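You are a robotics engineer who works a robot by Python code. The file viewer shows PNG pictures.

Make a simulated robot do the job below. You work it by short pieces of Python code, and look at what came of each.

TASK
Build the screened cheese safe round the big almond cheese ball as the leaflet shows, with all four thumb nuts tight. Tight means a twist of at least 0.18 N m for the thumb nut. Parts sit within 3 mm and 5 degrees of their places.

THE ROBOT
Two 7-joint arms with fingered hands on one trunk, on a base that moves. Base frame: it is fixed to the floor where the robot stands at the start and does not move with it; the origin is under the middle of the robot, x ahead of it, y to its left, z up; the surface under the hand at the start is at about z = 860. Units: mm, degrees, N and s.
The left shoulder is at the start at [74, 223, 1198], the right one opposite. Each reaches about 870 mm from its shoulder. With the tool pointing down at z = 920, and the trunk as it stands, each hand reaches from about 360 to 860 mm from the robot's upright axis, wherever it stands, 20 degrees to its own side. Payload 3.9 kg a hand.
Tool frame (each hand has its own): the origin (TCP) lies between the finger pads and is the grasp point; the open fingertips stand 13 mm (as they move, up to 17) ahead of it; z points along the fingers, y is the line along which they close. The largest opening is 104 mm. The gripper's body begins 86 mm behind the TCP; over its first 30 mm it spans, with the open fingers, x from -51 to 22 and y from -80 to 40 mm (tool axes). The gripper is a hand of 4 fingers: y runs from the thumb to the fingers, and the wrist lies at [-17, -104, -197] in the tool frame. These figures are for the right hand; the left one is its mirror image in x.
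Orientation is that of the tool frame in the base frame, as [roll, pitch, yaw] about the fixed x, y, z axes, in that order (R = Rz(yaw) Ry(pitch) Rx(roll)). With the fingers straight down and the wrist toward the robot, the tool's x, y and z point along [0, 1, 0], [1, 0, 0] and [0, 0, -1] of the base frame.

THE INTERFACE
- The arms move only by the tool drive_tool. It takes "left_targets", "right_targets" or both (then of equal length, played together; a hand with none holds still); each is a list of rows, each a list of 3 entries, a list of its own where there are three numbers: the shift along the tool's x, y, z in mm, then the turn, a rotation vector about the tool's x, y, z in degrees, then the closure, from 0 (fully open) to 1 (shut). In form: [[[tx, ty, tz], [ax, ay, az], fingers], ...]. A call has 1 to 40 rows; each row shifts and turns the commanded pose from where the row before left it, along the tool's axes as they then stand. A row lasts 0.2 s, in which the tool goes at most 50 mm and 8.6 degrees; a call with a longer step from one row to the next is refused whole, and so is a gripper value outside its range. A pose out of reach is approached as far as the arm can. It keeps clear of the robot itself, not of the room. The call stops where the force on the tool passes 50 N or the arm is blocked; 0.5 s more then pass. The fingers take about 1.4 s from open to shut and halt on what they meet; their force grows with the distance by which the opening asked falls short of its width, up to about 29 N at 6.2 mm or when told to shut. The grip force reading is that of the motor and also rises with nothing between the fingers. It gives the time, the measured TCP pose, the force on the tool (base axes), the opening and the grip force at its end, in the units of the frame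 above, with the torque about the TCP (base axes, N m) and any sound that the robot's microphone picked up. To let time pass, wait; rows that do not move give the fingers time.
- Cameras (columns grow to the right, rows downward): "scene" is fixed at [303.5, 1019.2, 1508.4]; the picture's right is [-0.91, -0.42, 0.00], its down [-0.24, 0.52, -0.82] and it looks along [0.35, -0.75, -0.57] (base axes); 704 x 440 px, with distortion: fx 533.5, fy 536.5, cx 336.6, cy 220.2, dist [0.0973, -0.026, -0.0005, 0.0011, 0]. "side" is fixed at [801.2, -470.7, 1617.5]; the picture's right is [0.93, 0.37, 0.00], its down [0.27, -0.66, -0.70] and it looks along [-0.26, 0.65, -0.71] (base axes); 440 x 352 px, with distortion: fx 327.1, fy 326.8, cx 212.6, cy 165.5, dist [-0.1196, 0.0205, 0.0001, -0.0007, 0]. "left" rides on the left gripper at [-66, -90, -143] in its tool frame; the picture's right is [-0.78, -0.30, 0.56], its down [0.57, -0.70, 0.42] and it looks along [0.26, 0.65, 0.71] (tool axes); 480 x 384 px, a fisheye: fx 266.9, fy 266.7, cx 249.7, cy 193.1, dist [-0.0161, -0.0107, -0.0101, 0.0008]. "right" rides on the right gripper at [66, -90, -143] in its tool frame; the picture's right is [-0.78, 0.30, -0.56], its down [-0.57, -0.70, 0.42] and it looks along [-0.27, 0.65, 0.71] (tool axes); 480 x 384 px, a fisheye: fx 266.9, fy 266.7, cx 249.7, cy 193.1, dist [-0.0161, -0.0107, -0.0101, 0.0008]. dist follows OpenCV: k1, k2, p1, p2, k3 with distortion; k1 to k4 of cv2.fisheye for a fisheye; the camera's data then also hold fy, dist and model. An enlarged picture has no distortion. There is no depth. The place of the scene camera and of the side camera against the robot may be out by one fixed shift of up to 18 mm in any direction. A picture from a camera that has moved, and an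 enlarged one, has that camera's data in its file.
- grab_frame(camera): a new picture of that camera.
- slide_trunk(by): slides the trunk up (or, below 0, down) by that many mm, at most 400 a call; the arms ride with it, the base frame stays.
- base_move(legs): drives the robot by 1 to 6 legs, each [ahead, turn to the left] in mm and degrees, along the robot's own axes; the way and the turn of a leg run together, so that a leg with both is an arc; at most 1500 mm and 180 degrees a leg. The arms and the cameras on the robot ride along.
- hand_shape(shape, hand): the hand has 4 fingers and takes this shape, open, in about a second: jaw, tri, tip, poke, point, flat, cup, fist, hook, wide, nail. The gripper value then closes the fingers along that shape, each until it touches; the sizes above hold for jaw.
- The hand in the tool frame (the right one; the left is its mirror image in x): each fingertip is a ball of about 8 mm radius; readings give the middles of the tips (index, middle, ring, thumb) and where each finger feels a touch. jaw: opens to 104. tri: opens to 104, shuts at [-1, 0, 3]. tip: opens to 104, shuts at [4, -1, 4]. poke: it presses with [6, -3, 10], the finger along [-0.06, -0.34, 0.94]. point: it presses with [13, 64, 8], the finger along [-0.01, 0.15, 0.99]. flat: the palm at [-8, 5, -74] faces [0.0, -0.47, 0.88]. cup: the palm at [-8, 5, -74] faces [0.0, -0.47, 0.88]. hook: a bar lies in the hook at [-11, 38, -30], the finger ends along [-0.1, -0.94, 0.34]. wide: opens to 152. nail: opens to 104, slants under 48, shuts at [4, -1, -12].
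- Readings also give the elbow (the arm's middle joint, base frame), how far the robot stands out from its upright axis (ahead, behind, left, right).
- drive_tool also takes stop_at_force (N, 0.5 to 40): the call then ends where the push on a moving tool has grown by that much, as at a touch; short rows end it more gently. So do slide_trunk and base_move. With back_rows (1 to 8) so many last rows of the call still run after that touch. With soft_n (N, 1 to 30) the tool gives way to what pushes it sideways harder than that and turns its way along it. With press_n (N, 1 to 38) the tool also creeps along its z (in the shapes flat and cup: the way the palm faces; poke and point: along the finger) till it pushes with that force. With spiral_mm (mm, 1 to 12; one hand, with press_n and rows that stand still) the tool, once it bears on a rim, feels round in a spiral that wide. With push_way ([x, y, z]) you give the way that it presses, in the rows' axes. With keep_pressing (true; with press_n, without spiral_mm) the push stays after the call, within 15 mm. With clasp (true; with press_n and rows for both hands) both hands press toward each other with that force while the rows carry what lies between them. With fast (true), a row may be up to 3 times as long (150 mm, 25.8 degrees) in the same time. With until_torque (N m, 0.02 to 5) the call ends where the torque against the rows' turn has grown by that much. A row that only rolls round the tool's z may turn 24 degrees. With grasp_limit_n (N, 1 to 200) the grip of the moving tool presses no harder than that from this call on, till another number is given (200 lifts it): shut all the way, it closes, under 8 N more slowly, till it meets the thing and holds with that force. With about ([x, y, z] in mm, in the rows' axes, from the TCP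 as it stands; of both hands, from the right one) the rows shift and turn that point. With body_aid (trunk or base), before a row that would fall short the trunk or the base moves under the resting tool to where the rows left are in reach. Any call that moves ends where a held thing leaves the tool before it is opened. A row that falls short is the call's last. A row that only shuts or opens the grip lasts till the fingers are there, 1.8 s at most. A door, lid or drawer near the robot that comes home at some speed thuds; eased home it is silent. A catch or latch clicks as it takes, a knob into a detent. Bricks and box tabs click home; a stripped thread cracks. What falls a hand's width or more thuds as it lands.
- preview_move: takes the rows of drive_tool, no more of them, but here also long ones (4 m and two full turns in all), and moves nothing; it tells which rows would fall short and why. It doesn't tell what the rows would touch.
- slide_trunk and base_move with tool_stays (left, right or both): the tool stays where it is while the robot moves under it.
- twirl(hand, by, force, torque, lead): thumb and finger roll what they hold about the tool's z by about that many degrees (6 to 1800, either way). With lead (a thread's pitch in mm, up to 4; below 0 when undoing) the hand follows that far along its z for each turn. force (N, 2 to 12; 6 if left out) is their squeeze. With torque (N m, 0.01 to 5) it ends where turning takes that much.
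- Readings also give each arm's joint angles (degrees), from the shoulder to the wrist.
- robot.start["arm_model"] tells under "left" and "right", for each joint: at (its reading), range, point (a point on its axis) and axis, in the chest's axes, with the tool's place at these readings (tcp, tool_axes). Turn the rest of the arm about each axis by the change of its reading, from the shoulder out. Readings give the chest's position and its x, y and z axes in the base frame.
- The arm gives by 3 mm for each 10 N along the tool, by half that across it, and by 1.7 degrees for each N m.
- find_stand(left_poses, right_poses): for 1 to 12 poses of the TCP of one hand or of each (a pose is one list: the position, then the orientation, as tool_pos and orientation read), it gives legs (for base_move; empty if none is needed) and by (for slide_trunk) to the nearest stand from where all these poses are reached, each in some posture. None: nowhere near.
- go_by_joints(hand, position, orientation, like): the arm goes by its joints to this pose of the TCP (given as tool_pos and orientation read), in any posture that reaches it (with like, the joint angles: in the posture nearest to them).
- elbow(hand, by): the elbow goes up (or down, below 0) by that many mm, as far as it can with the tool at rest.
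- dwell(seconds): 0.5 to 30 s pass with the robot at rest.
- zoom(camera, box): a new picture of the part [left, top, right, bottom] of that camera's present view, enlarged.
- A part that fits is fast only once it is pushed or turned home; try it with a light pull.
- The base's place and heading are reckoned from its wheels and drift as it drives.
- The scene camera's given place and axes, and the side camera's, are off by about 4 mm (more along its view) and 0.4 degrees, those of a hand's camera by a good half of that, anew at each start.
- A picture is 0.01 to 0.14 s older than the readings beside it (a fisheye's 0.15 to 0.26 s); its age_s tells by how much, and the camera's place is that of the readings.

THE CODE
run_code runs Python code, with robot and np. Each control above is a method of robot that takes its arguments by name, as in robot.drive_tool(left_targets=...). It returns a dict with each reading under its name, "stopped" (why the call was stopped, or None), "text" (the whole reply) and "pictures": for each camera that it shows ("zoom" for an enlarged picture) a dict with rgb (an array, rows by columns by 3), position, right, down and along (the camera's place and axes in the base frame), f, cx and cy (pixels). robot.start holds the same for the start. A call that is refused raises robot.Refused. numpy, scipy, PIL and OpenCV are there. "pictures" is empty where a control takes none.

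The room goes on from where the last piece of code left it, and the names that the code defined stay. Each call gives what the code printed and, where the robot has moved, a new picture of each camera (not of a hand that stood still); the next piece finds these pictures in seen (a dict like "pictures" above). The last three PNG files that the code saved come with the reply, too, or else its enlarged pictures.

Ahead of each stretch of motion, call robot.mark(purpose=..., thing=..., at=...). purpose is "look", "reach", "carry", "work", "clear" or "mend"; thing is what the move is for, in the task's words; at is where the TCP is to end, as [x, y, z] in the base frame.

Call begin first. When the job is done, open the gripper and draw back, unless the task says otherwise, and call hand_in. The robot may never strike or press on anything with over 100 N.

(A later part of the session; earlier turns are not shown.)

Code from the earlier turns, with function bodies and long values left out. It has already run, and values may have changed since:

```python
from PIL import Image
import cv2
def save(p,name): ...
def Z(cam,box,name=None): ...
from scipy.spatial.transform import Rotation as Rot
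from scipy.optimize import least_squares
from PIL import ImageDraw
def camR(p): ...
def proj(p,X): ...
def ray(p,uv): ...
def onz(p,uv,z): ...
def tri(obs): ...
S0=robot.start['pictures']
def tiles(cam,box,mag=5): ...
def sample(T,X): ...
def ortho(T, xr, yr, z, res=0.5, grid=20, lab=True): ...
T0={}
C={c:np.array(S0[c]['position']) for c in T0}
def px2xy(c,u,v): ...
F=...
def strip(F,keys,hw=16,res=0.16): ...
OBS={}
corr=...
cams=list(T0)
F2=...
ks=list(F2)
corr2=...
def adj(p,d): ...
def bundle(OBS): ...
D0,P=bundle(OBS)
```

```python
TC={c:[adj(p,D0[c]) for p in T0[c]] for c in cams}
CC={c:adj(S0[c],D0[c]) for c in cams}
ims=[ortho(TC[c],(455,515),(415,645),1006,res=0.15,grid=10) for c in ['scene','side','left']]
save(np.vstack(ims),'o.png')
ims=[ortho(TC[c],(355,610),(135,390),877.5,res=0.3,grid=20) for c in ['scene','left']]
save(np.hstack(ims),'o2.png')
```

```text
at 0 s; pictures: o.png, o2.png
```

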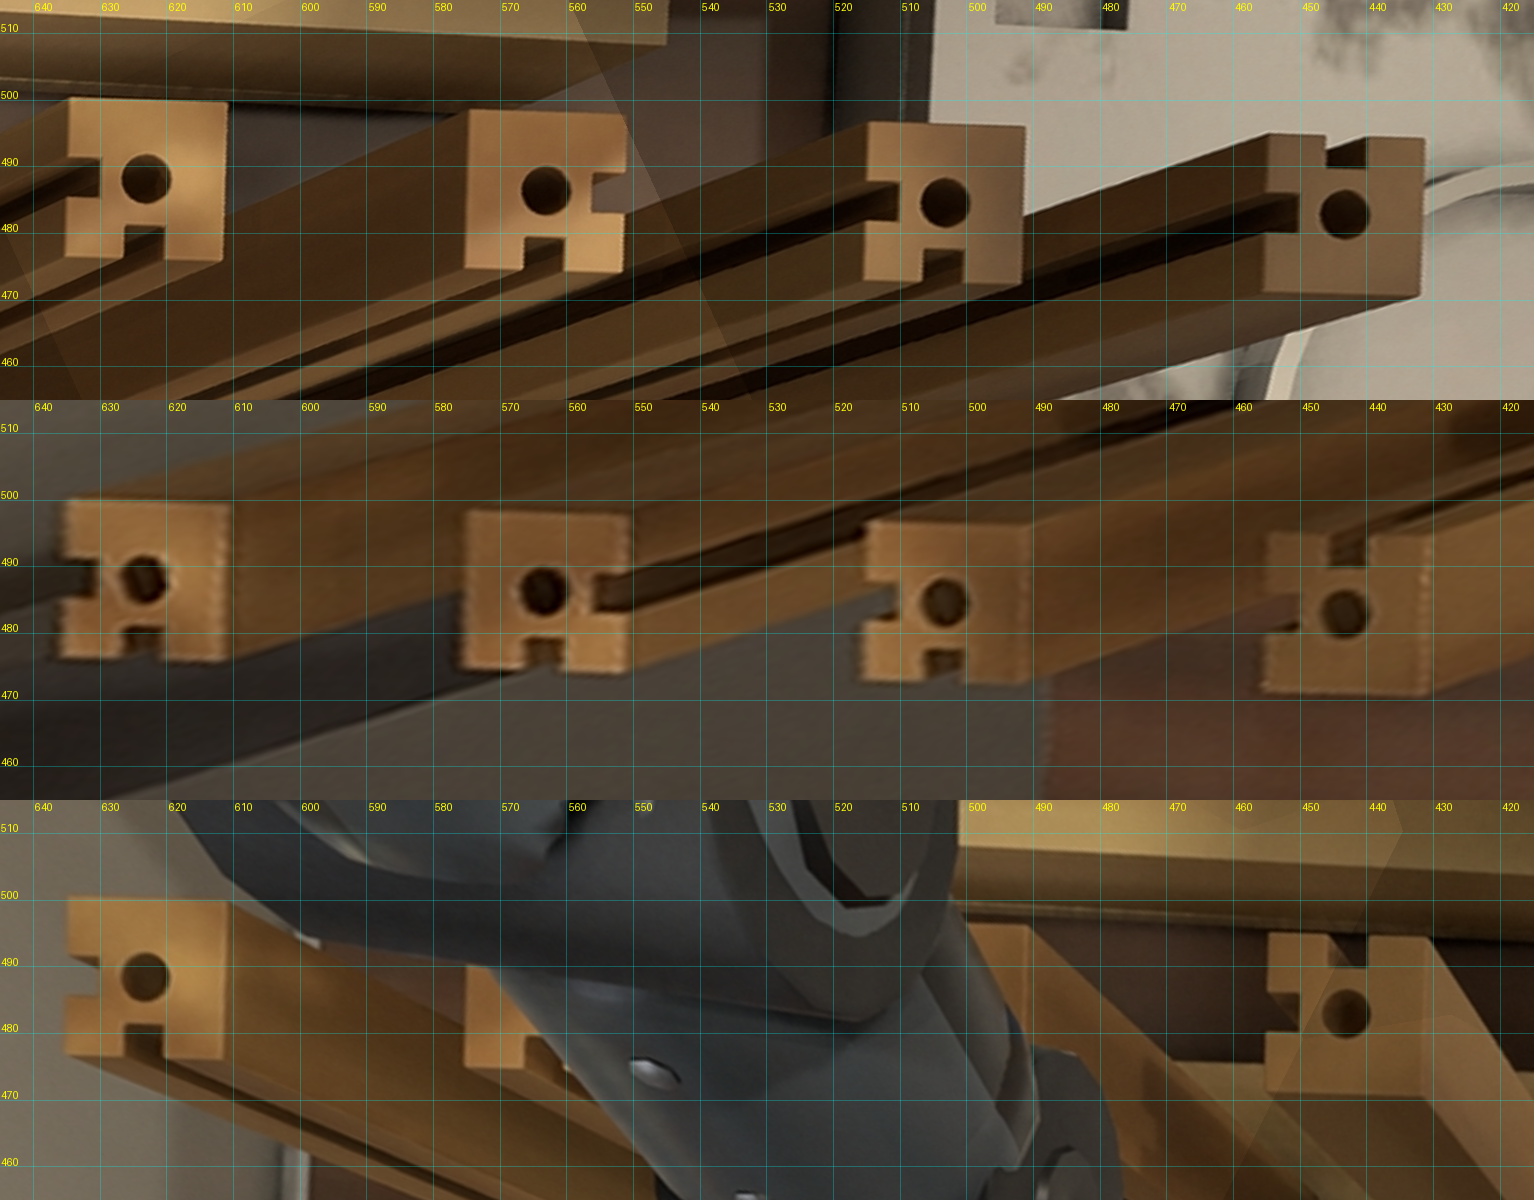

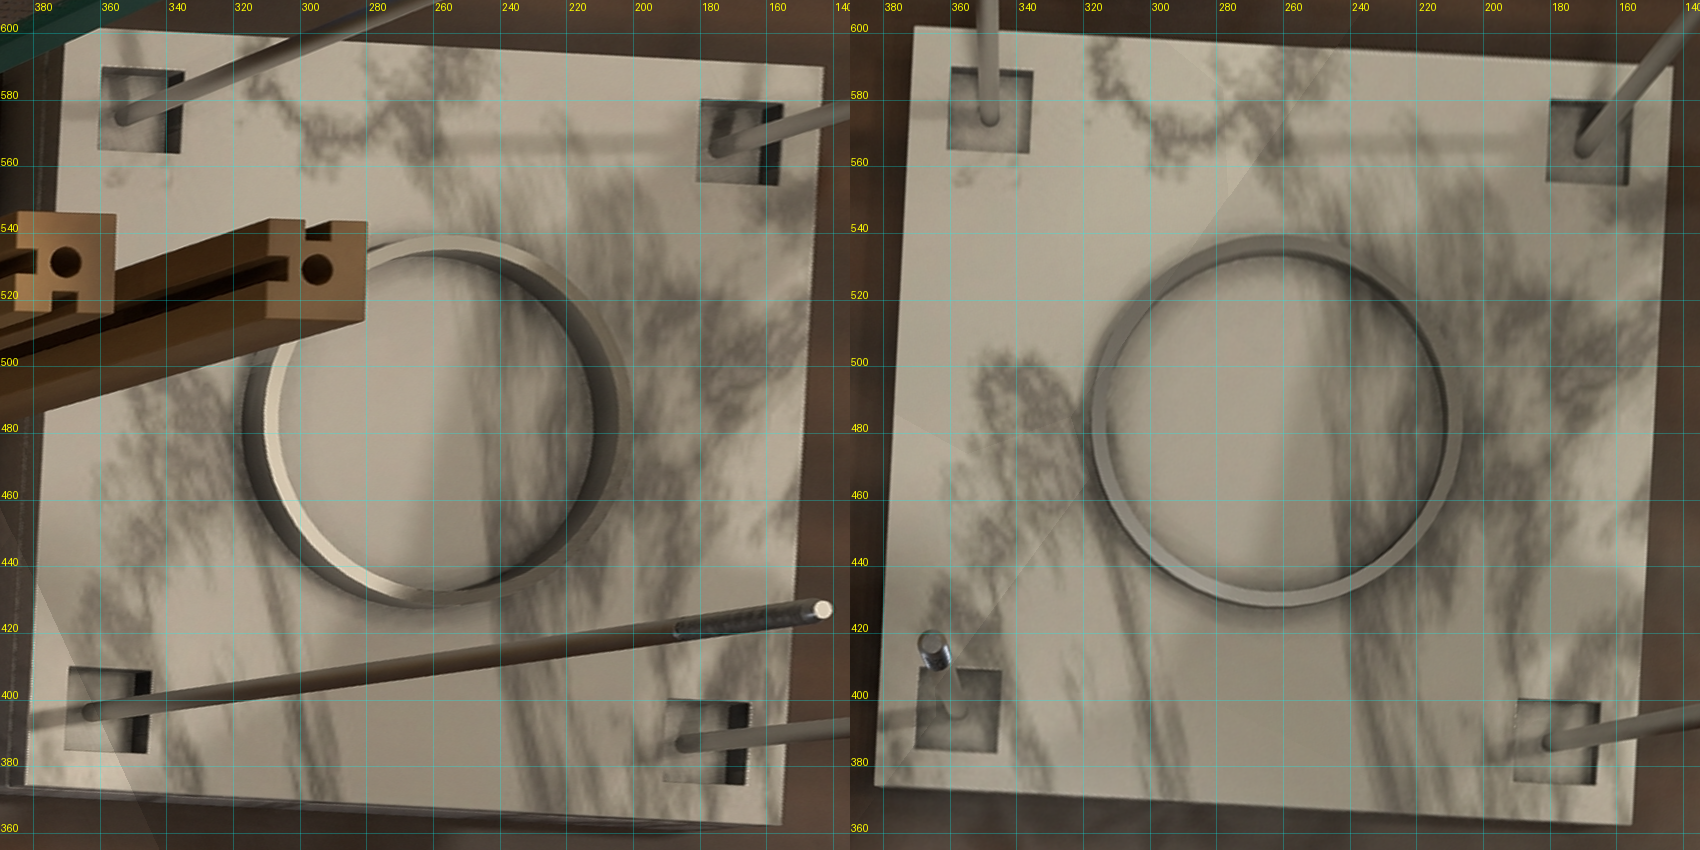

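```python
def vplane(T,c0,u,ur,zr,res=0.15,grid=10):
    u=np.array(u,float);u/=np.linalg.norm(u)
    us=np.arange(ur[0],ur[1],res); zs=np.arange(zr[1],zr[0],-res)
    X=np.array([c0[0],c0[1],0.])+us[None,:,None]*np.array([u[0],u[1],0])+zs[:,None,None]*np.array([0,0,1.])
    im=sample(T,X); I=Image.fromarray(im); d=ImageDraw.Draw(I,'RGBA')
    if grid:
        for z in np.arange(np.ceil(zr[0]/grid)*grid,zr[1]+1e-6,grid):
            v=(zr[1]-z)/res; d.line([(0,v),(im.shape[1],v)],fill=(0,255,255,70)); d.text((1,v-11),'%g'%z,fill=(255,255,0,255))
        for y in np.arange(np.ceil(ur[0]/grid)*grid,ur[1]+1e-6,grid):
            uu=(y-ur[0])/res; d.line([(uu,0),(uu,im.shape[0])],fill=(0,255,255,70)); d.text((uu+2,1),'%g'%y,fill=(255,255,0,255))
    return np.array(I)
def face(T,c0,ur,zr,res=0.15,grid=10):
    p=T[0] if isinstance(T,list) else T
    v=np.array(c0[:2])-p['position'][:2]
    return vplane(T,c0,[v[1],-v[0]],ur,zr,res,grid)
BC=np.array([482.3,262.9]); BY=-2.99
def Rz(a): return Rot.from_euler('z',a,degrees=True).as_matrix()
def Bp(a,b,z=0): return np.r_[BC,z]+Rz(BY)@np.array([a,b,0.])
ROD={'FL':Bp(90,90),'FR':Bp(90,-90),'NL':Bp(-90,90),'NR':Bp(-90,-90)}
print(ROD)
rows=[]
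for c in cams:
    rows.append(np.hstack([face(TC[c],ROD[k],(-15,15),(1000,1045),0.12,5) for k in ROD]))
save(np.vstack(rows),'o.png')
```

```text
{'FL': array([576.87, 348.08,   0.  ]), 'FR': array([567.48, 168.33,   0.  ]), 'NL': array([397.12, 357.47,   0.  ]), 'NR': array([387.73, 177.72,   0.  ])}
at 0 s; pictures: o.png
```

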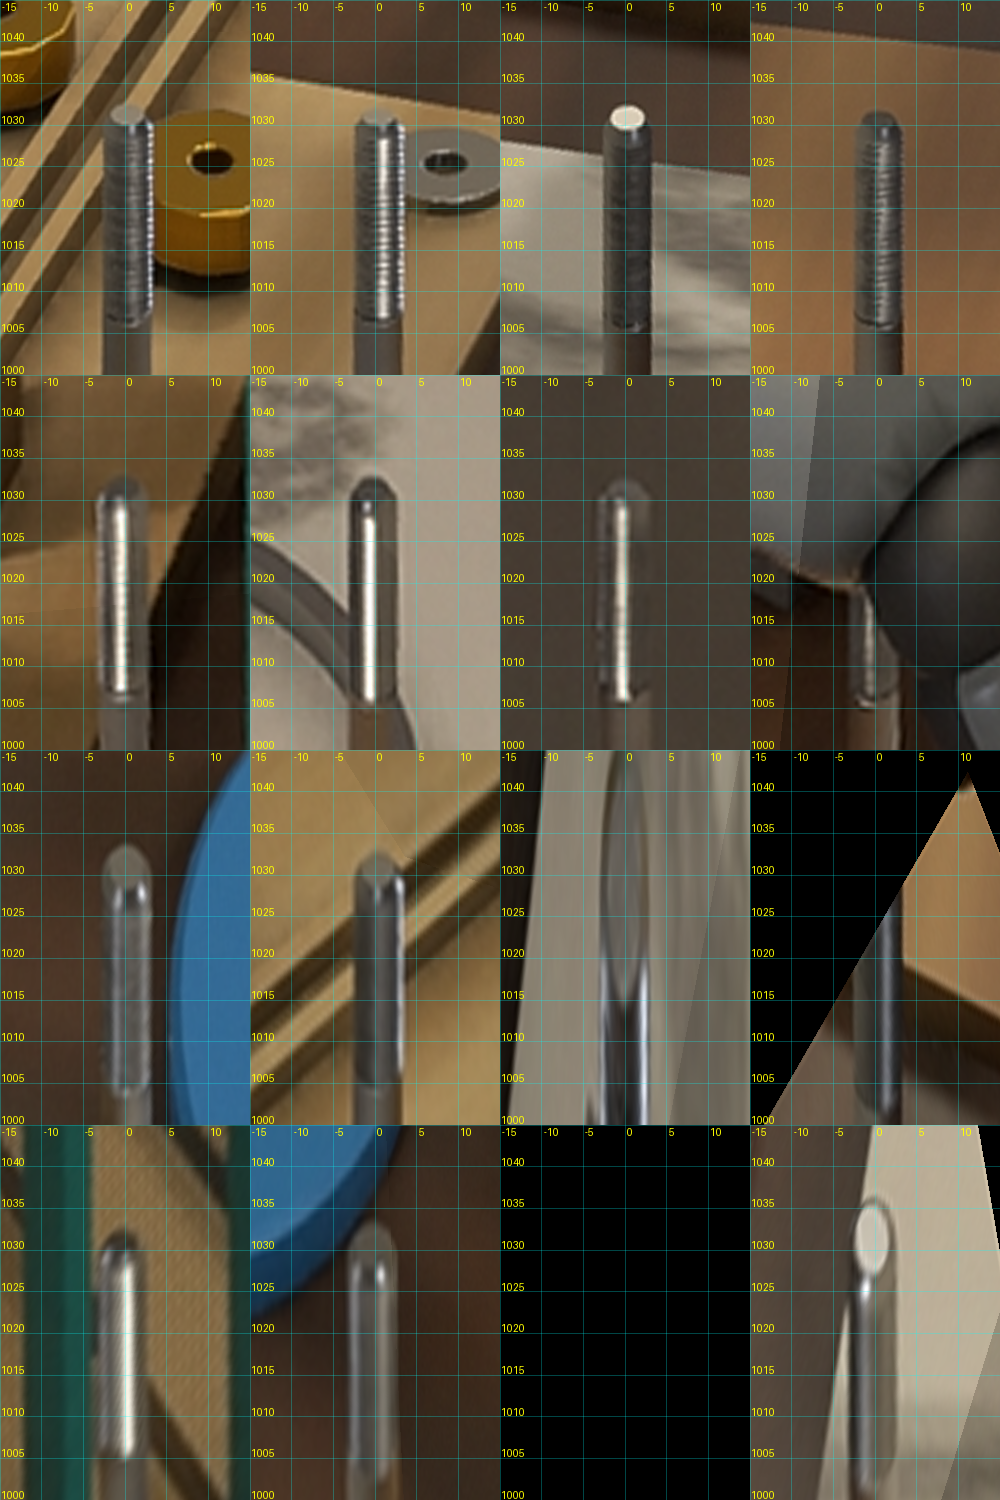

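```python
a=np.hstack([ortho(TC[c],(615,735),(230,350),876,0.3,10) for c in cams])
b=np.hstack([ortho(TC[c],(735,895),(-135,25),873,0.4,10) for c in cams])
save(np.vstack([a,b]),'o.png')
rows=[]
rows.append(np.hstack([face(TC[c],(817,125),(-60,60),(840,970),0.3,10) for c in cams]))
rows.append(np.hstack([face(TC[c],(470,-16),(-30,30),(855,925),0.15,10) for c in cams]))
save(np.vstack(rows),'o2.png')
Z('scene',[290,130,370,180],'o3.png')
```

```text
at 0 s; pictures: o.png, o2.png, o3.png
```

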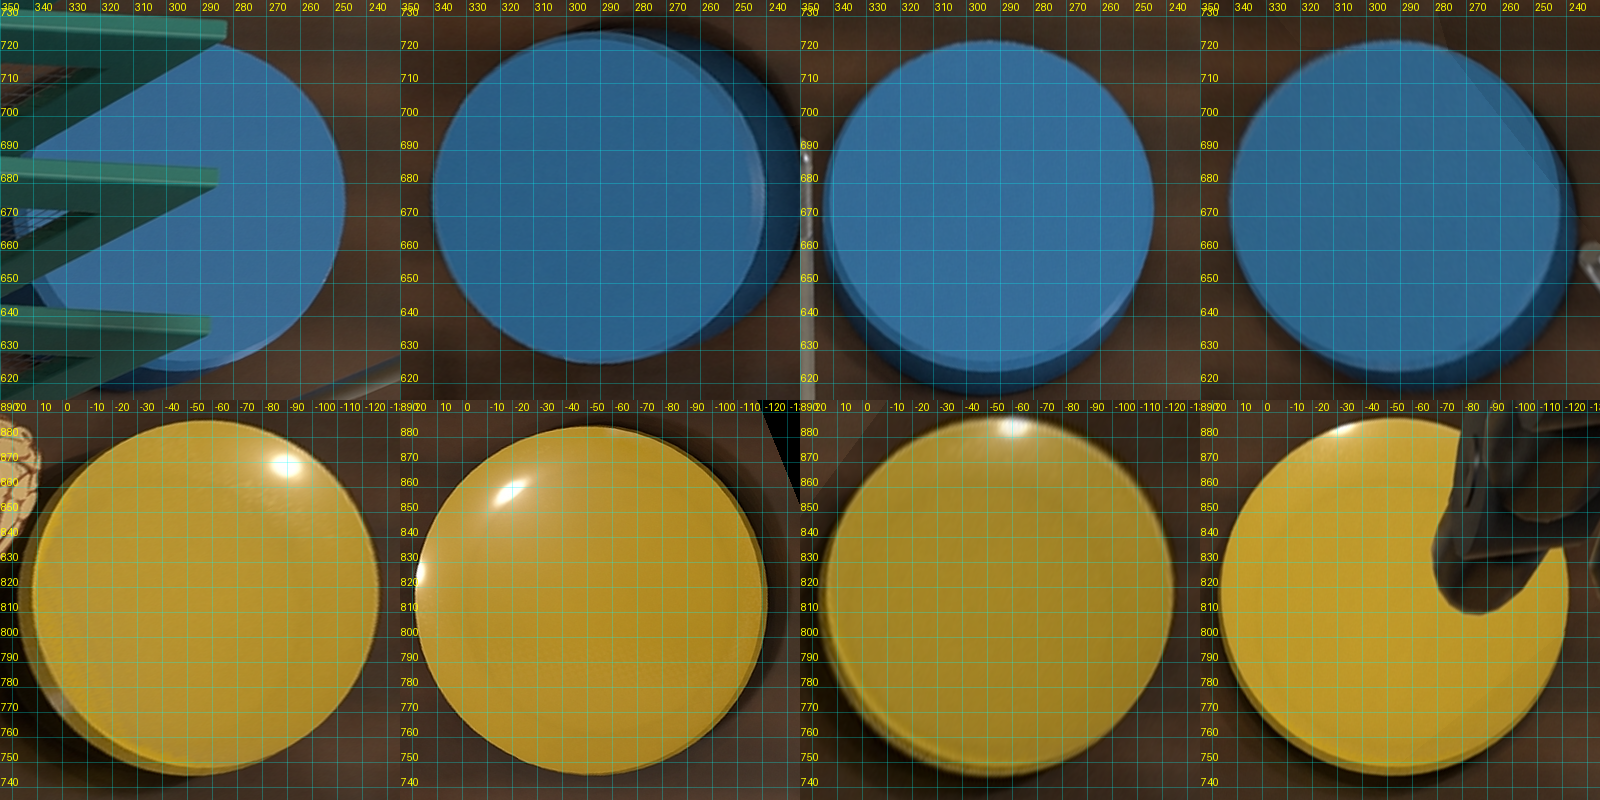

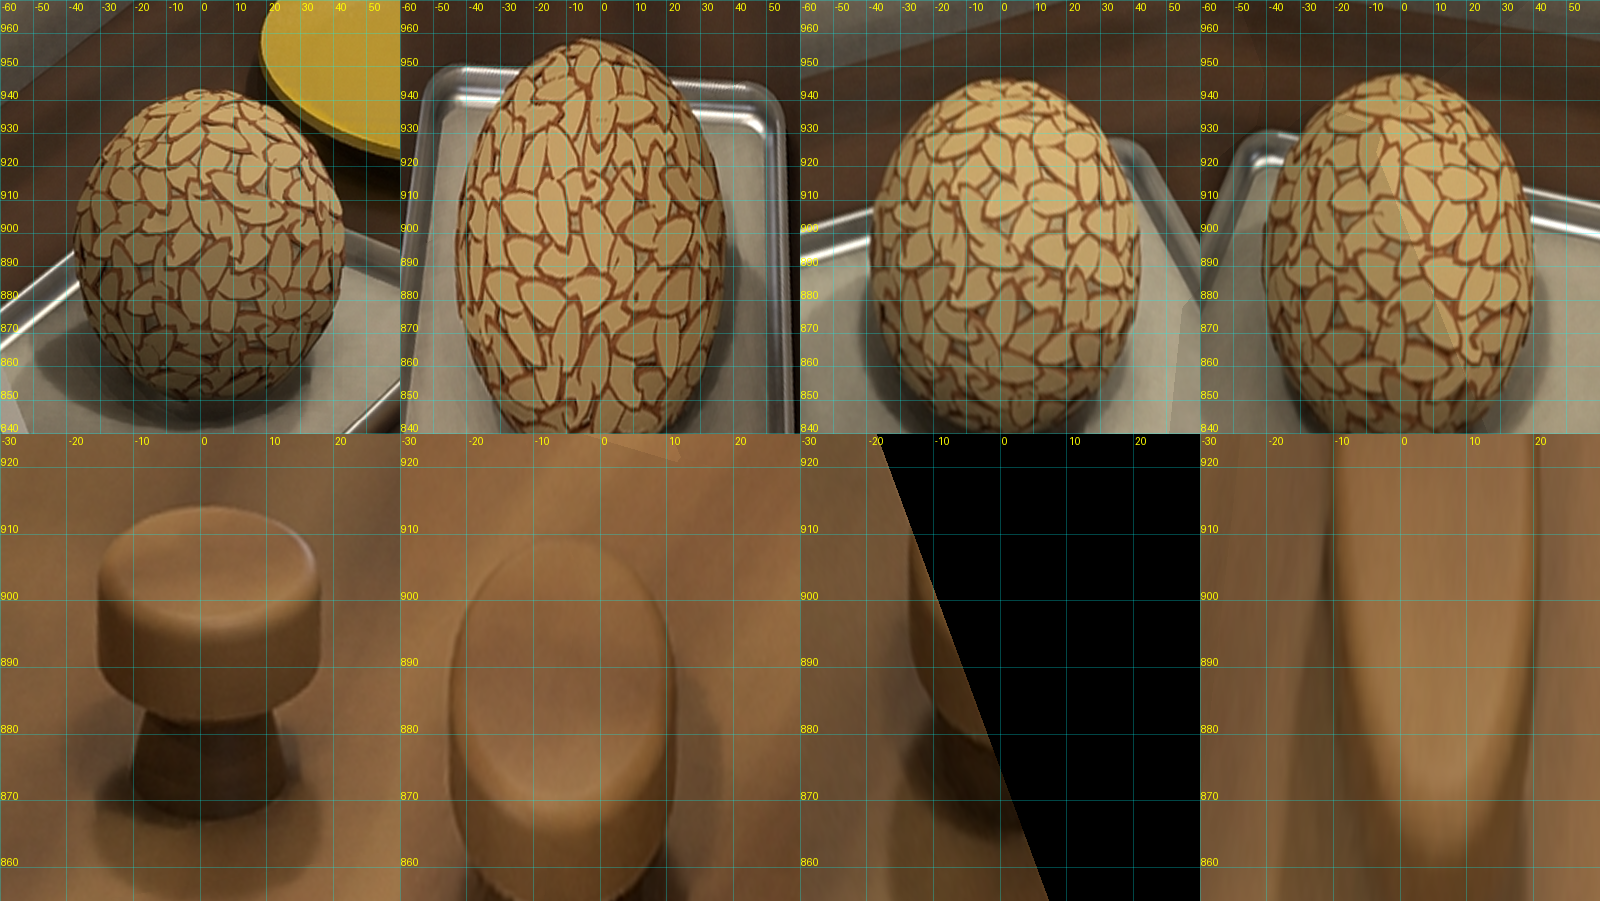

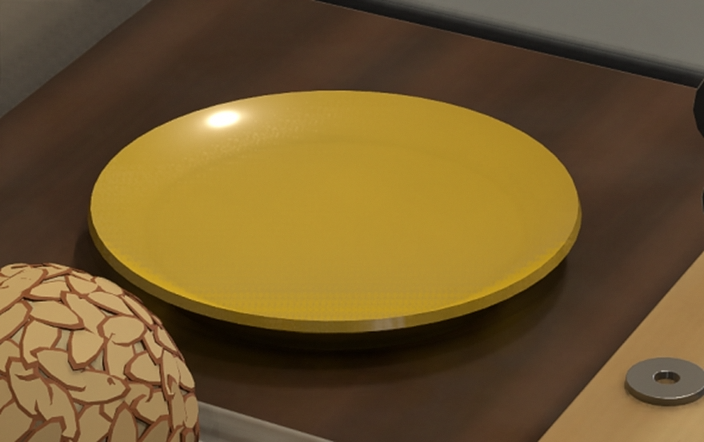

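```python
def tri3(d):
    A=np.zeros((3,3));b=np.zeros(3);rs=[]
    for p,X in d:
        o=np.array(p['position']); v=np.array(X,float)-o; v/=np.linalg.norm(v); M=np.eye(3)-np.outer(v,v);A+=M;b+=M@o; rs.append((o,v))
    X=np.linalg.solve(A,b); return X,np.array([np.linalg.norm(np.cross(X-o,v)) for o,v in rs])
print('disc',tri3(zip([CC[c] for c in cams],[(673.3,296,876),(675.7,290.5,876),(673.2,293.7,876),(673.2,291.5,876)])))
print('plate',tri3(zip([CC[c] for c in cams],[(817.5,-57.3,873),(815,-50.5,873),(818.5,-54.6,873),(818,-52.7,873)])))
def fpt(p,c0,u,z):
    v=np.array(c0[:2])-p['position'][:2]; d=np.array([v[1],-v[0]]);d/=np.linalg.norm(d); return np.r_[np.array(c0[:2])+u*d,z]
print('ball',tri3([(CC[c],fpt(CC[c],(817,125),u,z)) for c,u,z in [('scene',2.7,897),('side',-3,895),('left',1.3,896),('right',-0.4,896)]]))
print('knob',tri3([(CC[c],fpt(CC[c],(470,-16),u,z)) for c,u,z in [('scene',1.4,905.5),('side',-5.8,889.5)]]))
ims=[ortho(TC[c],(540,720),(400,610),990,0.25,10) for c in ['scene','side','left','right']]
save(np.vstack([np.hstack(ims[:2]),np.hstack(ims[2:])]),'o.png')
```

```text
disc (array([675.03, 293.18, 873.32]), array([0.27, 0.24, 0.24, 0.18]))
plate (array([815.07, -51.98, 876.05]), array([0.11, 0.26, 0.29, 0.13]))
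ball (array([814.46, 124.41, 897.47]), array([0.2 , 1.16, 0.38, 0.95]))
knob (array([470.13, -25.89, 899.92]), array([0.03, 0.03]))
at 0 s; pictures: o.png
```

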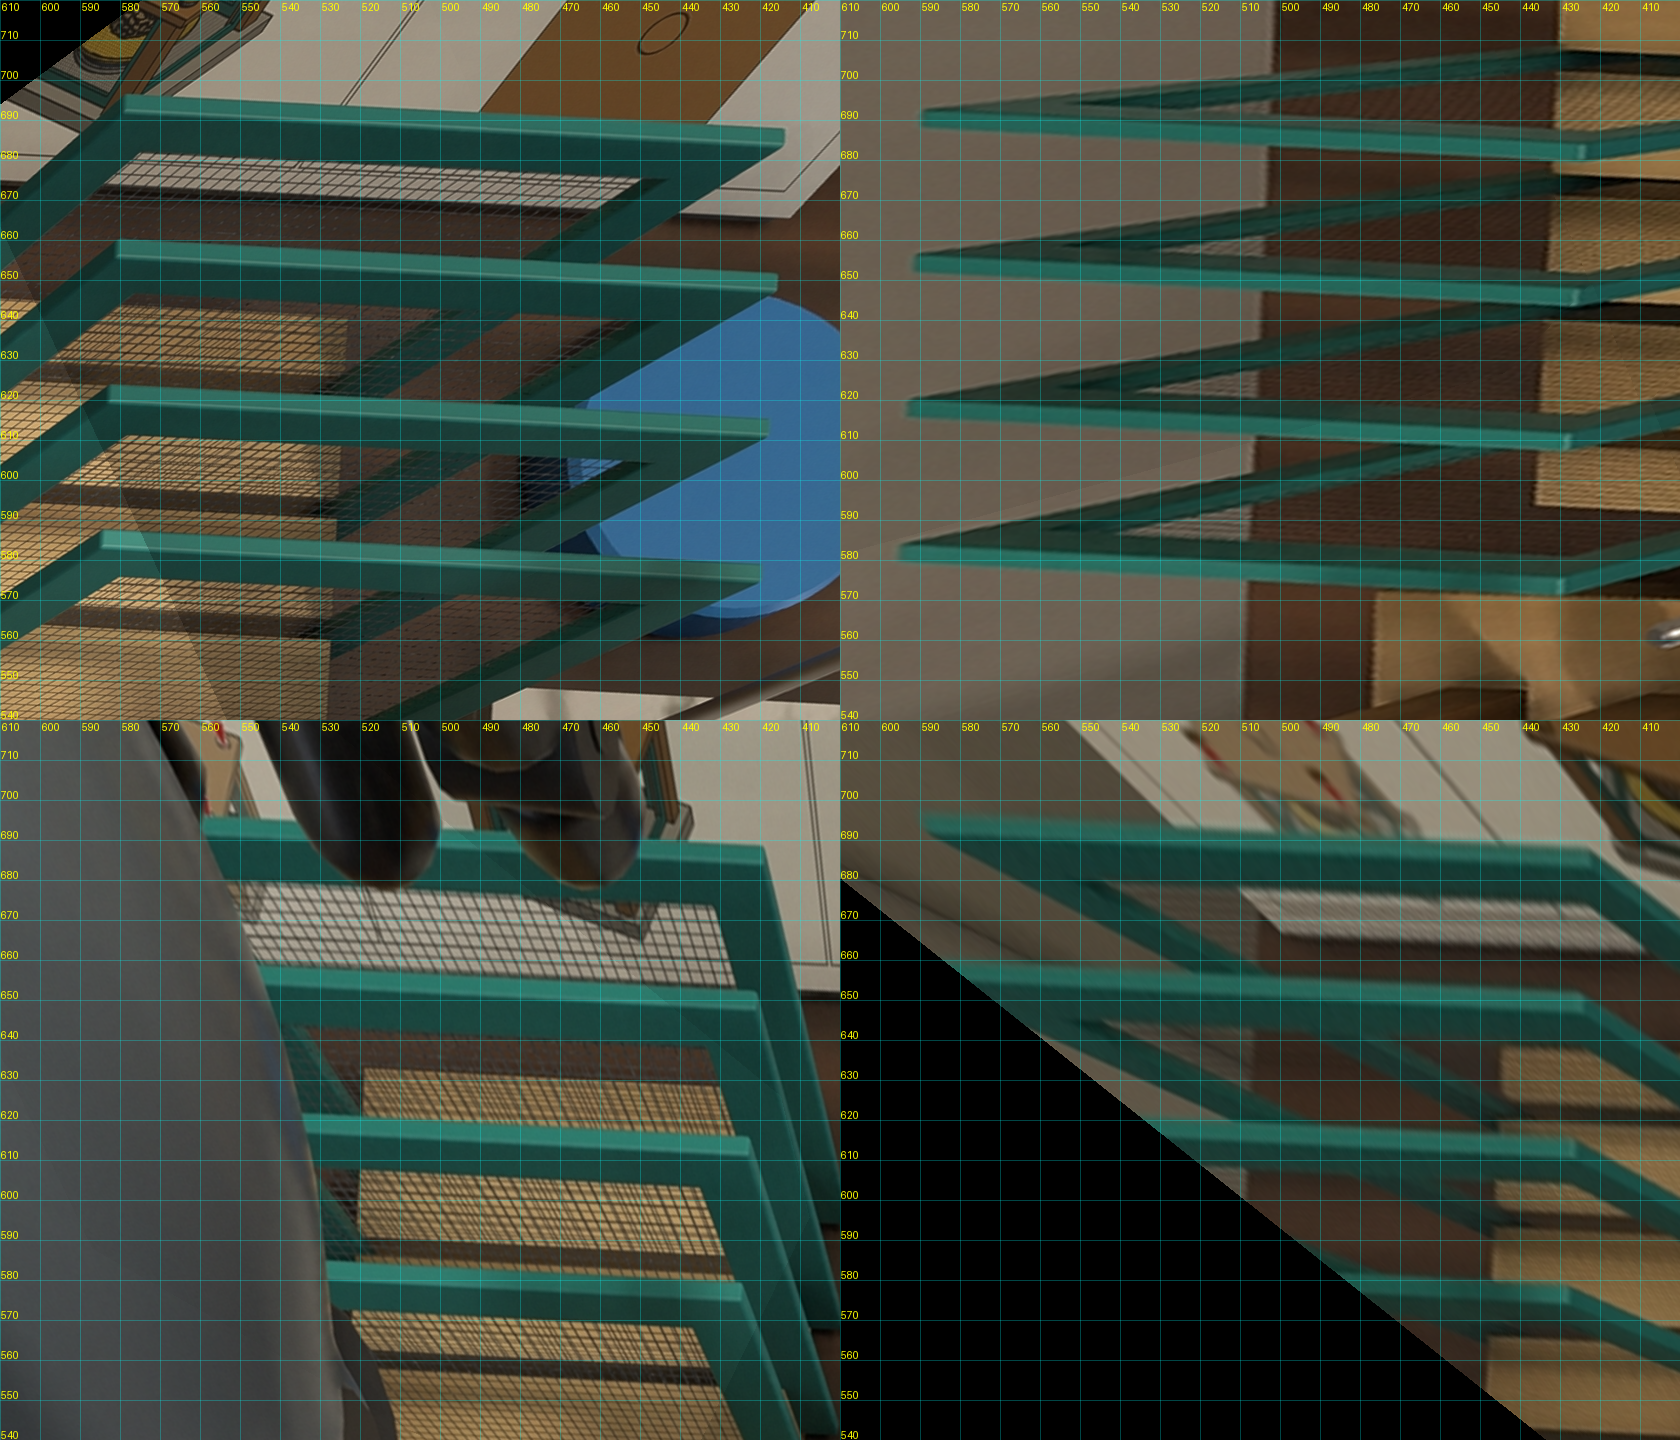

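```python
e=[[('scene',576.8,420.2),('side',573.5,428.5),('left',577.3,424.6)],[('scene',585.2,584.8),('side',581.7,594.5)],
[('scene',685.7,414),('side',682,423.5),('left',686.3,419.2)],[('scene',694.2,578.8),('side',690.5,589.8)]]
for o in e: print(tri3([(CC[c],(x,y,990)) for c,x,y in o]))
a=vplane(TC['scene'],(579.5,506),(-0.05,-1),(-110,110),(850,1010),0.25,10)
b=vplane(TC['left'],(579.5,506),(-0.05,-1),(-110,110),(850,1010),0.25,10)
save(np.hstack([a,b]),'o.png')
Z('scene',[350,0,600,180],'o2.png'); Z('side',[90,10,230,170],'o3.png')
```

```text
(array([574.96, 423.82, 993.3 ]), array([0.19, 0.28, 0.18]))
(array([583.06, 588.01, 993.81]), array([0.04, 0.04]))
(array([682.79, 418.35, 993.66]), array([0.15, 0.13, 0.04]))
(array([691.13, 582.43, 994.25]), array([0.14, 0.14]))
at 0 s; pictures: o.png, o2.png, o3.png
```

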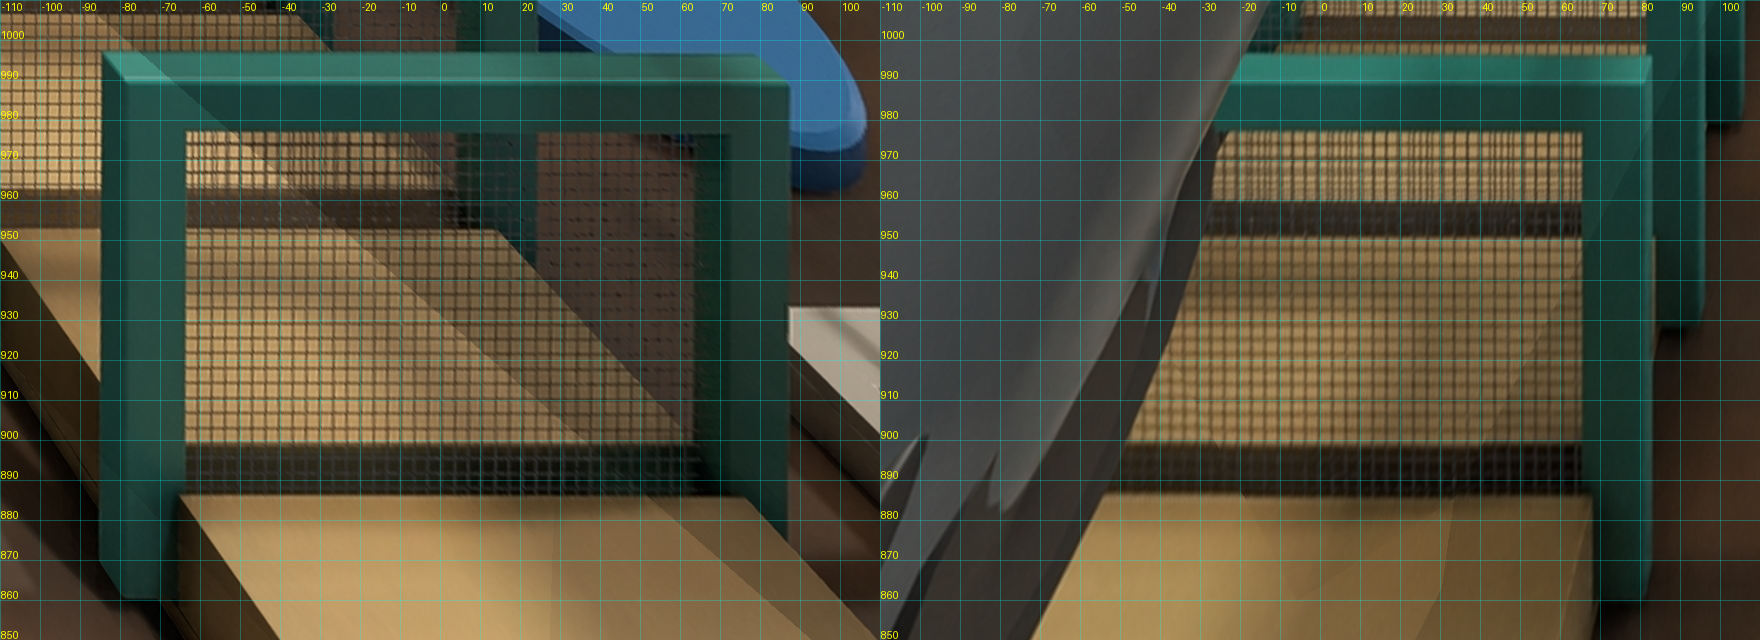

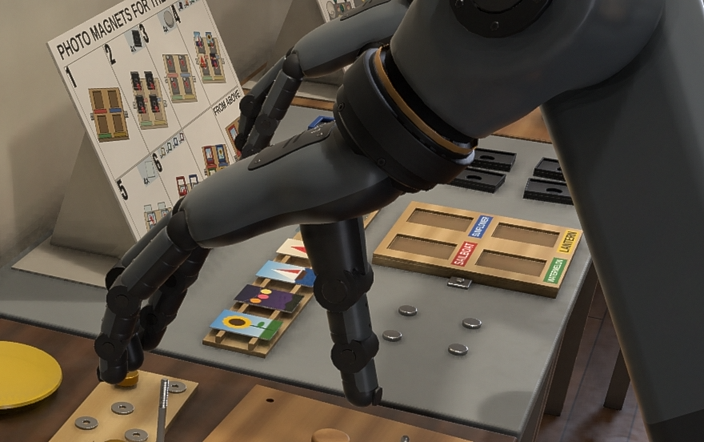

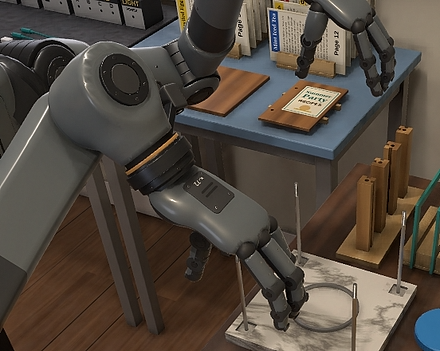

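```python
AM=robot.start['arm_model']
def Rdown(az,tilt=0):
    # tool z down, tool y pointing at azimuth az; tilt>0 leans the fingers forward (toward +y tool)
    R=np.array([[0,1,0],[1,0,0],[0,0,-1.]]).T
    return Rz(az)@R@Rot.from_euler('x',-tilt,degrees=True).as_matrix()
def rpy(R): return Rot.from_matrix(R).as_euler('xyz',degrees=True)
def Rof(o): return Rot.from_euler('xyz',o,degrees=True).as_matrix()
def pose(p,R): return [float(v) for v in list(p)+list(rpy(R))]
print(rpy(Rdown(0)))
r=robot.find_stand(left_poses=[pose((675,293,875),Rdown(0)),pose((482,263,893),Rdown(0)),pose((814,124,897),Rdown(-3)),pose((687,500,990),Rdown(-3)),pose((397,357,1160),Rdown(-3))],right_poses=[pose((815,-52,860),Rdown(10)),pose((482,263,893),Rdown(87)),pose((696,-10,860),Rdown(10))])
print(r['text'])
r=robot.preview_move(left_targets=[[[-116,228,310],[0,0,0],0]]); print(r['text']); print(r.keys())
r=robot.preview_move(right_targets=[[[-48,309,285],[0,0,0],0]]); print(r['text'])
r=robot.preview_move(left_targets=[[[-285,367,287],[0,0,0],0]]); print(r['text'])
```

```text
[180.   0.  90.]
legs: [[0.0, 45.0], [212.1, 0.0], [0.0, -45.0]]
by: -300.0
every row is in reach
left fingertips at the last pose, as now bent (base frame): [[735.0, 281.0, 872.0], [736.0, 304.0, 871.0], [736.0, 328.0, 875.0], [616.0, 293.0, 874.0]]
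dict_keys(['stopped', 'text', 'every row is in reach', 'left fingertips at the last pose, as now bent (base frame)', 'pictures'])
right hand would fall short: row 1 (row 1: the arm is stretched; short by 16.0 mm and 0.0 degrees; the last pose is in reach with the trunk moved by -100.0 mm; with body_aid the robot looks for a place from which the rows are in reach)
right fingertips at the last pose, as now bent (base frame): [[873.0, -40.0, 857.0], [874.0, -63.0, 856.0], [873.0, -87.0, 860.0], [754.0, -52.0, 859.0]]
every row is in reach
left fingertips at the last pose, as now bent (base frame): [[874.0, 112.0, 895.0], [875.0, 135.0, 894.0], [875.0, 159.0, 898.0], [755.0, 124.0, 897.0]]
at 0 s; pictures: scene, side
```

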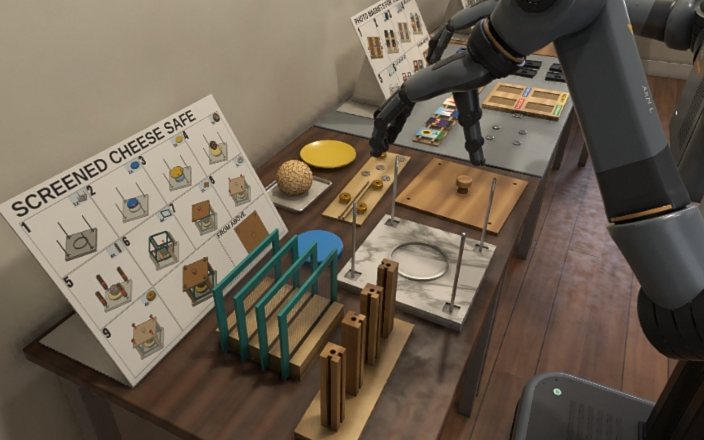

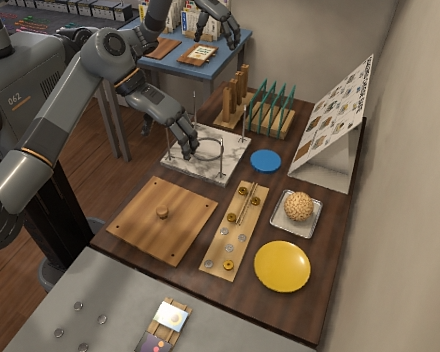

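```python
def fk(h,q,chest=np.array([0.6,-0.8,1196.9])):
    m=AM[h]; Rm=np.eye(3); t=np.zeros(3); pts=[]
    for i in range(7):
        p=np.array(m['point'][i]); a=np.array(m['axis'][i]); a=a/np.linalg.norm(a)
        pts.append(Rm@p+t+chest)
        Ri=Rot.from_rotvec(a*np.radians(q[i]-m['at'][i])).as_matrix()
        t=Rm@(p-Ri@p)+t; Rm=Rm@Ri
    return Rm@np.array(m['tcp'])+t+chest, Rm@np.array(m['tool_axes']).T, np.array(pts)
def ik(h,p,R,q0,trunk=0,elz=None):
    ch=np.array([0.6,-0.8,1196.9+trunk]); rg=np.array(AM[h]['range'])
    def f(q):
        P_,R_,pts=fk(h,q,ch)
        r=list(P_-p)+list(np.degrees(Rot.from_matrix(R.T@R_).as_rotvec())*3)+list((q-q0)*0.002)
        if elz is not None: r.append((pts[3][2]-elz)*0.02)
        return np.array(r)
    s=least_squares(f,np.clip(q0,rg[:,0]+1,rg[:,1]-1),bounds=(rg[:,0],rg[:,1]))
    return s.x,np.linalg.norm(s.fun[:6]),fk(h,s.x,ch)[2]
def segd(a,b,c,d):
    A=a+np.linspace(0,1,40)[:,None]*(b-a); B=c+np.linspace(0,1,20)[:,None]*(d-c)
    return np.linalg.norm(A[:,None]-B[None],axis=2).min()
def rodclear(pts):
    return {k:round(min(segd(pts[3],pts[5],v+[0,0,877],v+[0,0,1031]),segd(pts[5],pts[6],v+[0,0,877],v+[0,0,1031]))) for k,v in ROD.items()}
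qL=np.array(AM['left']['at']);qR=np.array(AM['right']['at'])
def show(h,p,az,trunk=0,elz=None,tilt=0):
    q,e,pts=ik(h,np.array(p,float),Rdown(az,tilt),qL if h=='left' else qR,trunk,elz)
    print(h,p,az,'tr',trunk,'err %.1f'%e,'q',q.round(0),'elbow',pts[3].round(0),'wrist',pts[5].round(0),rodclear(pts))
for az in(-3,-93):
    for tr in (0,100): show('left',(482,263,890),az,tr)
for az in(-3,42,87):
    for tr in (0,100): show('right',(482,263,900),az,tr)
for az in (0,13,30,45):
    for tr in (0,-100): show('right',(815,-52,860),az,tr)
for az in (-3,-15):
    show('left',(814,124,897),az,0)
for az in (0,-20):
    show('left',(815,-52,860),az,-100)
```

```text
left (482, 263, 890) -3 tr 0 err 0.0 q [ -5.  47. -14. 133.  24. -75.  36.] elbow [ 74. 431. 995.] wrist [ 379.  285. 1087.] {'FL': 178, 'FR': 194, 'NL': 76, 'NR': 109}
left (482, 263, 890) -3 tr 100 err 0.0 q [-10.  38. -20. 121.  13. -62.  31.] elbow [  47.  392. 1062.] wrist [ 379.  285. 1087.] {'FL': 178, 'FR': 194, 'NL': 76, 'NR': 109}
left (482, 263, 890) -93 tr 0 err 0.0 q [  14.   42.   -2.  109.   83. -100.  -62.] elbow [166. 411. 997.] wrist [ 504.  366. 1087.] {'FL': 77, 'FR': 178, 'NL': 35, 'NR': 194}
left (482, 263, 890) -93 tr 100 err 0.0 q [ 11.  39. -10.  99.  77. -91. -73.] elbow [ 153.  398. 1080.] wrist [ 504.  366. 1087.] {'FL': 77, 'FR': 178, 'NL': 57, 'NR': 194}
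right (482, 263, 900) -3 tr 0 err 0.0 q [ 79.  -7. -84.  74.  38. -88. 104.] elbow [ 339.  -96. 1125.] wrist [ 377.  252. 1097.] {'FL': 195, 'FR': 179, 'NL': 110, 'NR': 74}
right (482, 263, 900) -3 tr 100 err 0.0 q [ 70. -13. -93.  61.  33. -78. 106.] elbow [ 311.  -82. 1182.] wrist [ 377.  252. 1097.] {'FL': 195, 'FR': 179, 'NL': 110, 'NR': 79}
right (482, 263, 900) 42 tr 0 err 0.0 q [ 73.   7. -81.  86.  39. -62.  62.] elbow [ 358. -165. 1113.] wrist [ 416.  181. 1097.] {'FL': 201, 'FR': 134, 'NL': 162, 'NR': 60}
right (482, 263, 900) 42 tr 100 err 0.0 q [ 65.   2. -89.  75.  31. -52.  64.] elbow [ 335. -152. 1170.] wrist [ 416.  181. 1097.] {'FL': 201, 'FR': 134, 'NL': 162, 'NR': 60}
right (482, 263, 900) 87 tr 0 err 0.0 q [ 68.   5. -67.  78.  69. -56.  -8.] elbow [ 351. -165. 1095.] wrist [ 493.  158. 1097.] {'FL': 178, 'FR': 79, 'NL': 194, 'NR': 110}
right (482, 263, 900) 87 tr 100 err 0.0 q [ 62.  -0. -73.  66.  68. -47. -15.] elbow [ 329. -147. 1162.] wrist [ 493.  158. 1097.] {'FL': 178, 'FR': 79, 'NL': 194, 'NR': 110}
right (815, -52, 860) 0 tr 0 err 9.7 q [  82.    6. -108.   21.   89.  -35.   46.] elbow [ 364. -153. 1141.] wrist [ 697.  -72. 1054.] {'FL': 438, 'FR': 267, 'NL': 493, 'NR': 326}
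right (815, -52, 860) 0 tr -100 err 0.0 q [ 83.  13. -74.  29.  63. -53.  41.] elbow [ 376. -177. 1075.] wrist [ 711.  -69. 1057.] {'FL': 439, 'FR': 271, 'NL': 503, 'NR': 336}
right (815, -52, 860) 13 tr 0 err 10.6 q [ 80.   8. -96.  21.  90. -34.  24.] elbow [ 367. -163. 1141.] wrist [ 702.  -94. 1054.] {'FL': 459, 'FR': 287, 'NL': 509, 'NR': 340}
right (815, -52, 860) 13 tr -100 err 0.0 q [ 83.  13. -69.  28.  70. -50.  22.] elbow [ 377. -181. 1077.] wrist [ 717.  -92. 1057.] {'FL': 462, 'FR': 291, 'NL': 517, 'NR': 346}
right (815, -52, 860) 30 tr 0 err 17.9 q [ 77.  10. -77.  21.  90. -35.  -6.] elbow [ 369. -174. 1141.] wrist [ 706. -120. 1053.] {'FL': 480, 'FR': 310, 'NL': 526, 'NR': 356}
right (815, -52, 860) 30 tr -100 err 5.9 q [ 86.  13. -71.  21.  91. -47.  -8.] elbow [ 377. -174. 1088.] wrist [ 724. -119. 1055.] {'FL': 484, 'FR': 310, 'NL': 524, 'NR': 349}
right (815, -52, 860) 45 tr 0 err 28.8 q [ 76.  11. -64.  21.  91. -39. -30.] elbow [ 370. -182. 1141.] wrist [ 709. -137. 1053.] {'FL': 490, 'FR': 325, 'NL': 538, 'NR': 366}
right (815, -52, 860) 45 tr -100 err 17.0 q [ 84.  14. -60.  21.  91. -51. -28.] elbow [ 378. -182. 1087.] wrist [ 726. -138. 1052.] {'FL': 496, 'FR': 326, 'NL': 535, 'NR': 359}
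left (814, 124, 897) -3 tr 0 err 0.0 q [ 69.  12. -38.  29.  35. -52.  25.] elbow [ 365.  200. 1118.] wrist [ 711.  146. 1094.] {'FL': 194, 'FR': 73, 'NL': 183, 'NR': 87}
left (814, 124, 897) -15 tr 0 err 0.0 q [ 72.  13. -41.  25.  50. -49.   6.] elbow [ 370.  200. 1133.] wrist [ 717.  167. 1094.] {'FL': 185, 'FR': 80, 'NL': 188, 'NR': 101}
left (815, -52, 860) 0 tr -100 err 19.0 q [  92.    0. -106.   21.   89.  -44.   51.] elbow [ 359.  108. 1086.] wrist [ 685.  -23. 1049.] {'FL': 307, 'FR': 139, 'NL': 258, 'NR': 93}
left (815, -52, 860) -20 tr -100 err 18.5 q [ 90.   3. -90.  21.  90. -40.  22.] elbow [ 364.  122. 1086.] wrist [ 696.    8. 1049.] {'FL': 286, 'FR': 116, 'NL': 244, 'NR': 81}
at 0 s; pictures: none, as the robot has not moved
```

```python
def Zc(cam,box):
    p=Z(cam,box)
    return adj(p,D0[cam]) if cam in('scene','side') else p
def circ(d,p,X,r,col=(255,0,0)):
    v=X-p['position'];v/=np.linalg.norm(v);a=np.cross(v,[0,0,1.]);a/=np.linalg.norm(a);b=np.cross(v,a)
    t=np.linspace(0,2*np.pi,40);uv=proj(p,X+r*(np.cos(t)[:,None]*a+np.sin(t)[:,None]*b))
    d.line([tuple(x) for x in uv],fill=col)
ims=[]
for cam,box in(('side',[0,20,220,220]),('side',[90,0,260,110]),('scene',[340,0,704,300])):
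    p=Zc(cam,box); I=Image.fromarray(p['rgb']); s=2
    p=dict(p); p['f']*=2;p['cx']=p['cx']*2+.5;p['cy']=p['cy']*2+.5; I=I.resize((I.width*2,I.height*2)); d=ImageDraw.Draw(I)
    for h,q in(('left',qL),('right',qR)):
        P_,R_,pts=fk(h,q)
        for X in(pts[3],pts[5],(pts[3]+pts[5])/2,pts[3]*.2+pts[5]*.8): circ(d,p,X,50)
        circ(d,p,pts[6],43,(0,255,0))
        st=robot.start; Rt=Rof(st[h+'_orientation'])
        for f in st[h+'_fingertips']: circ(d,p,np.array(st[h+'_tool_pos'])+Rt@np.array(f),8,(0,255,255))
    ims.append(np.array(I))
save(ims[0],'o.png');save(ims[1],'o2.png');save(ims[2],'o3.png')
```

```text
at 0 s; pictures: o.png, o2.png, o3.png
```

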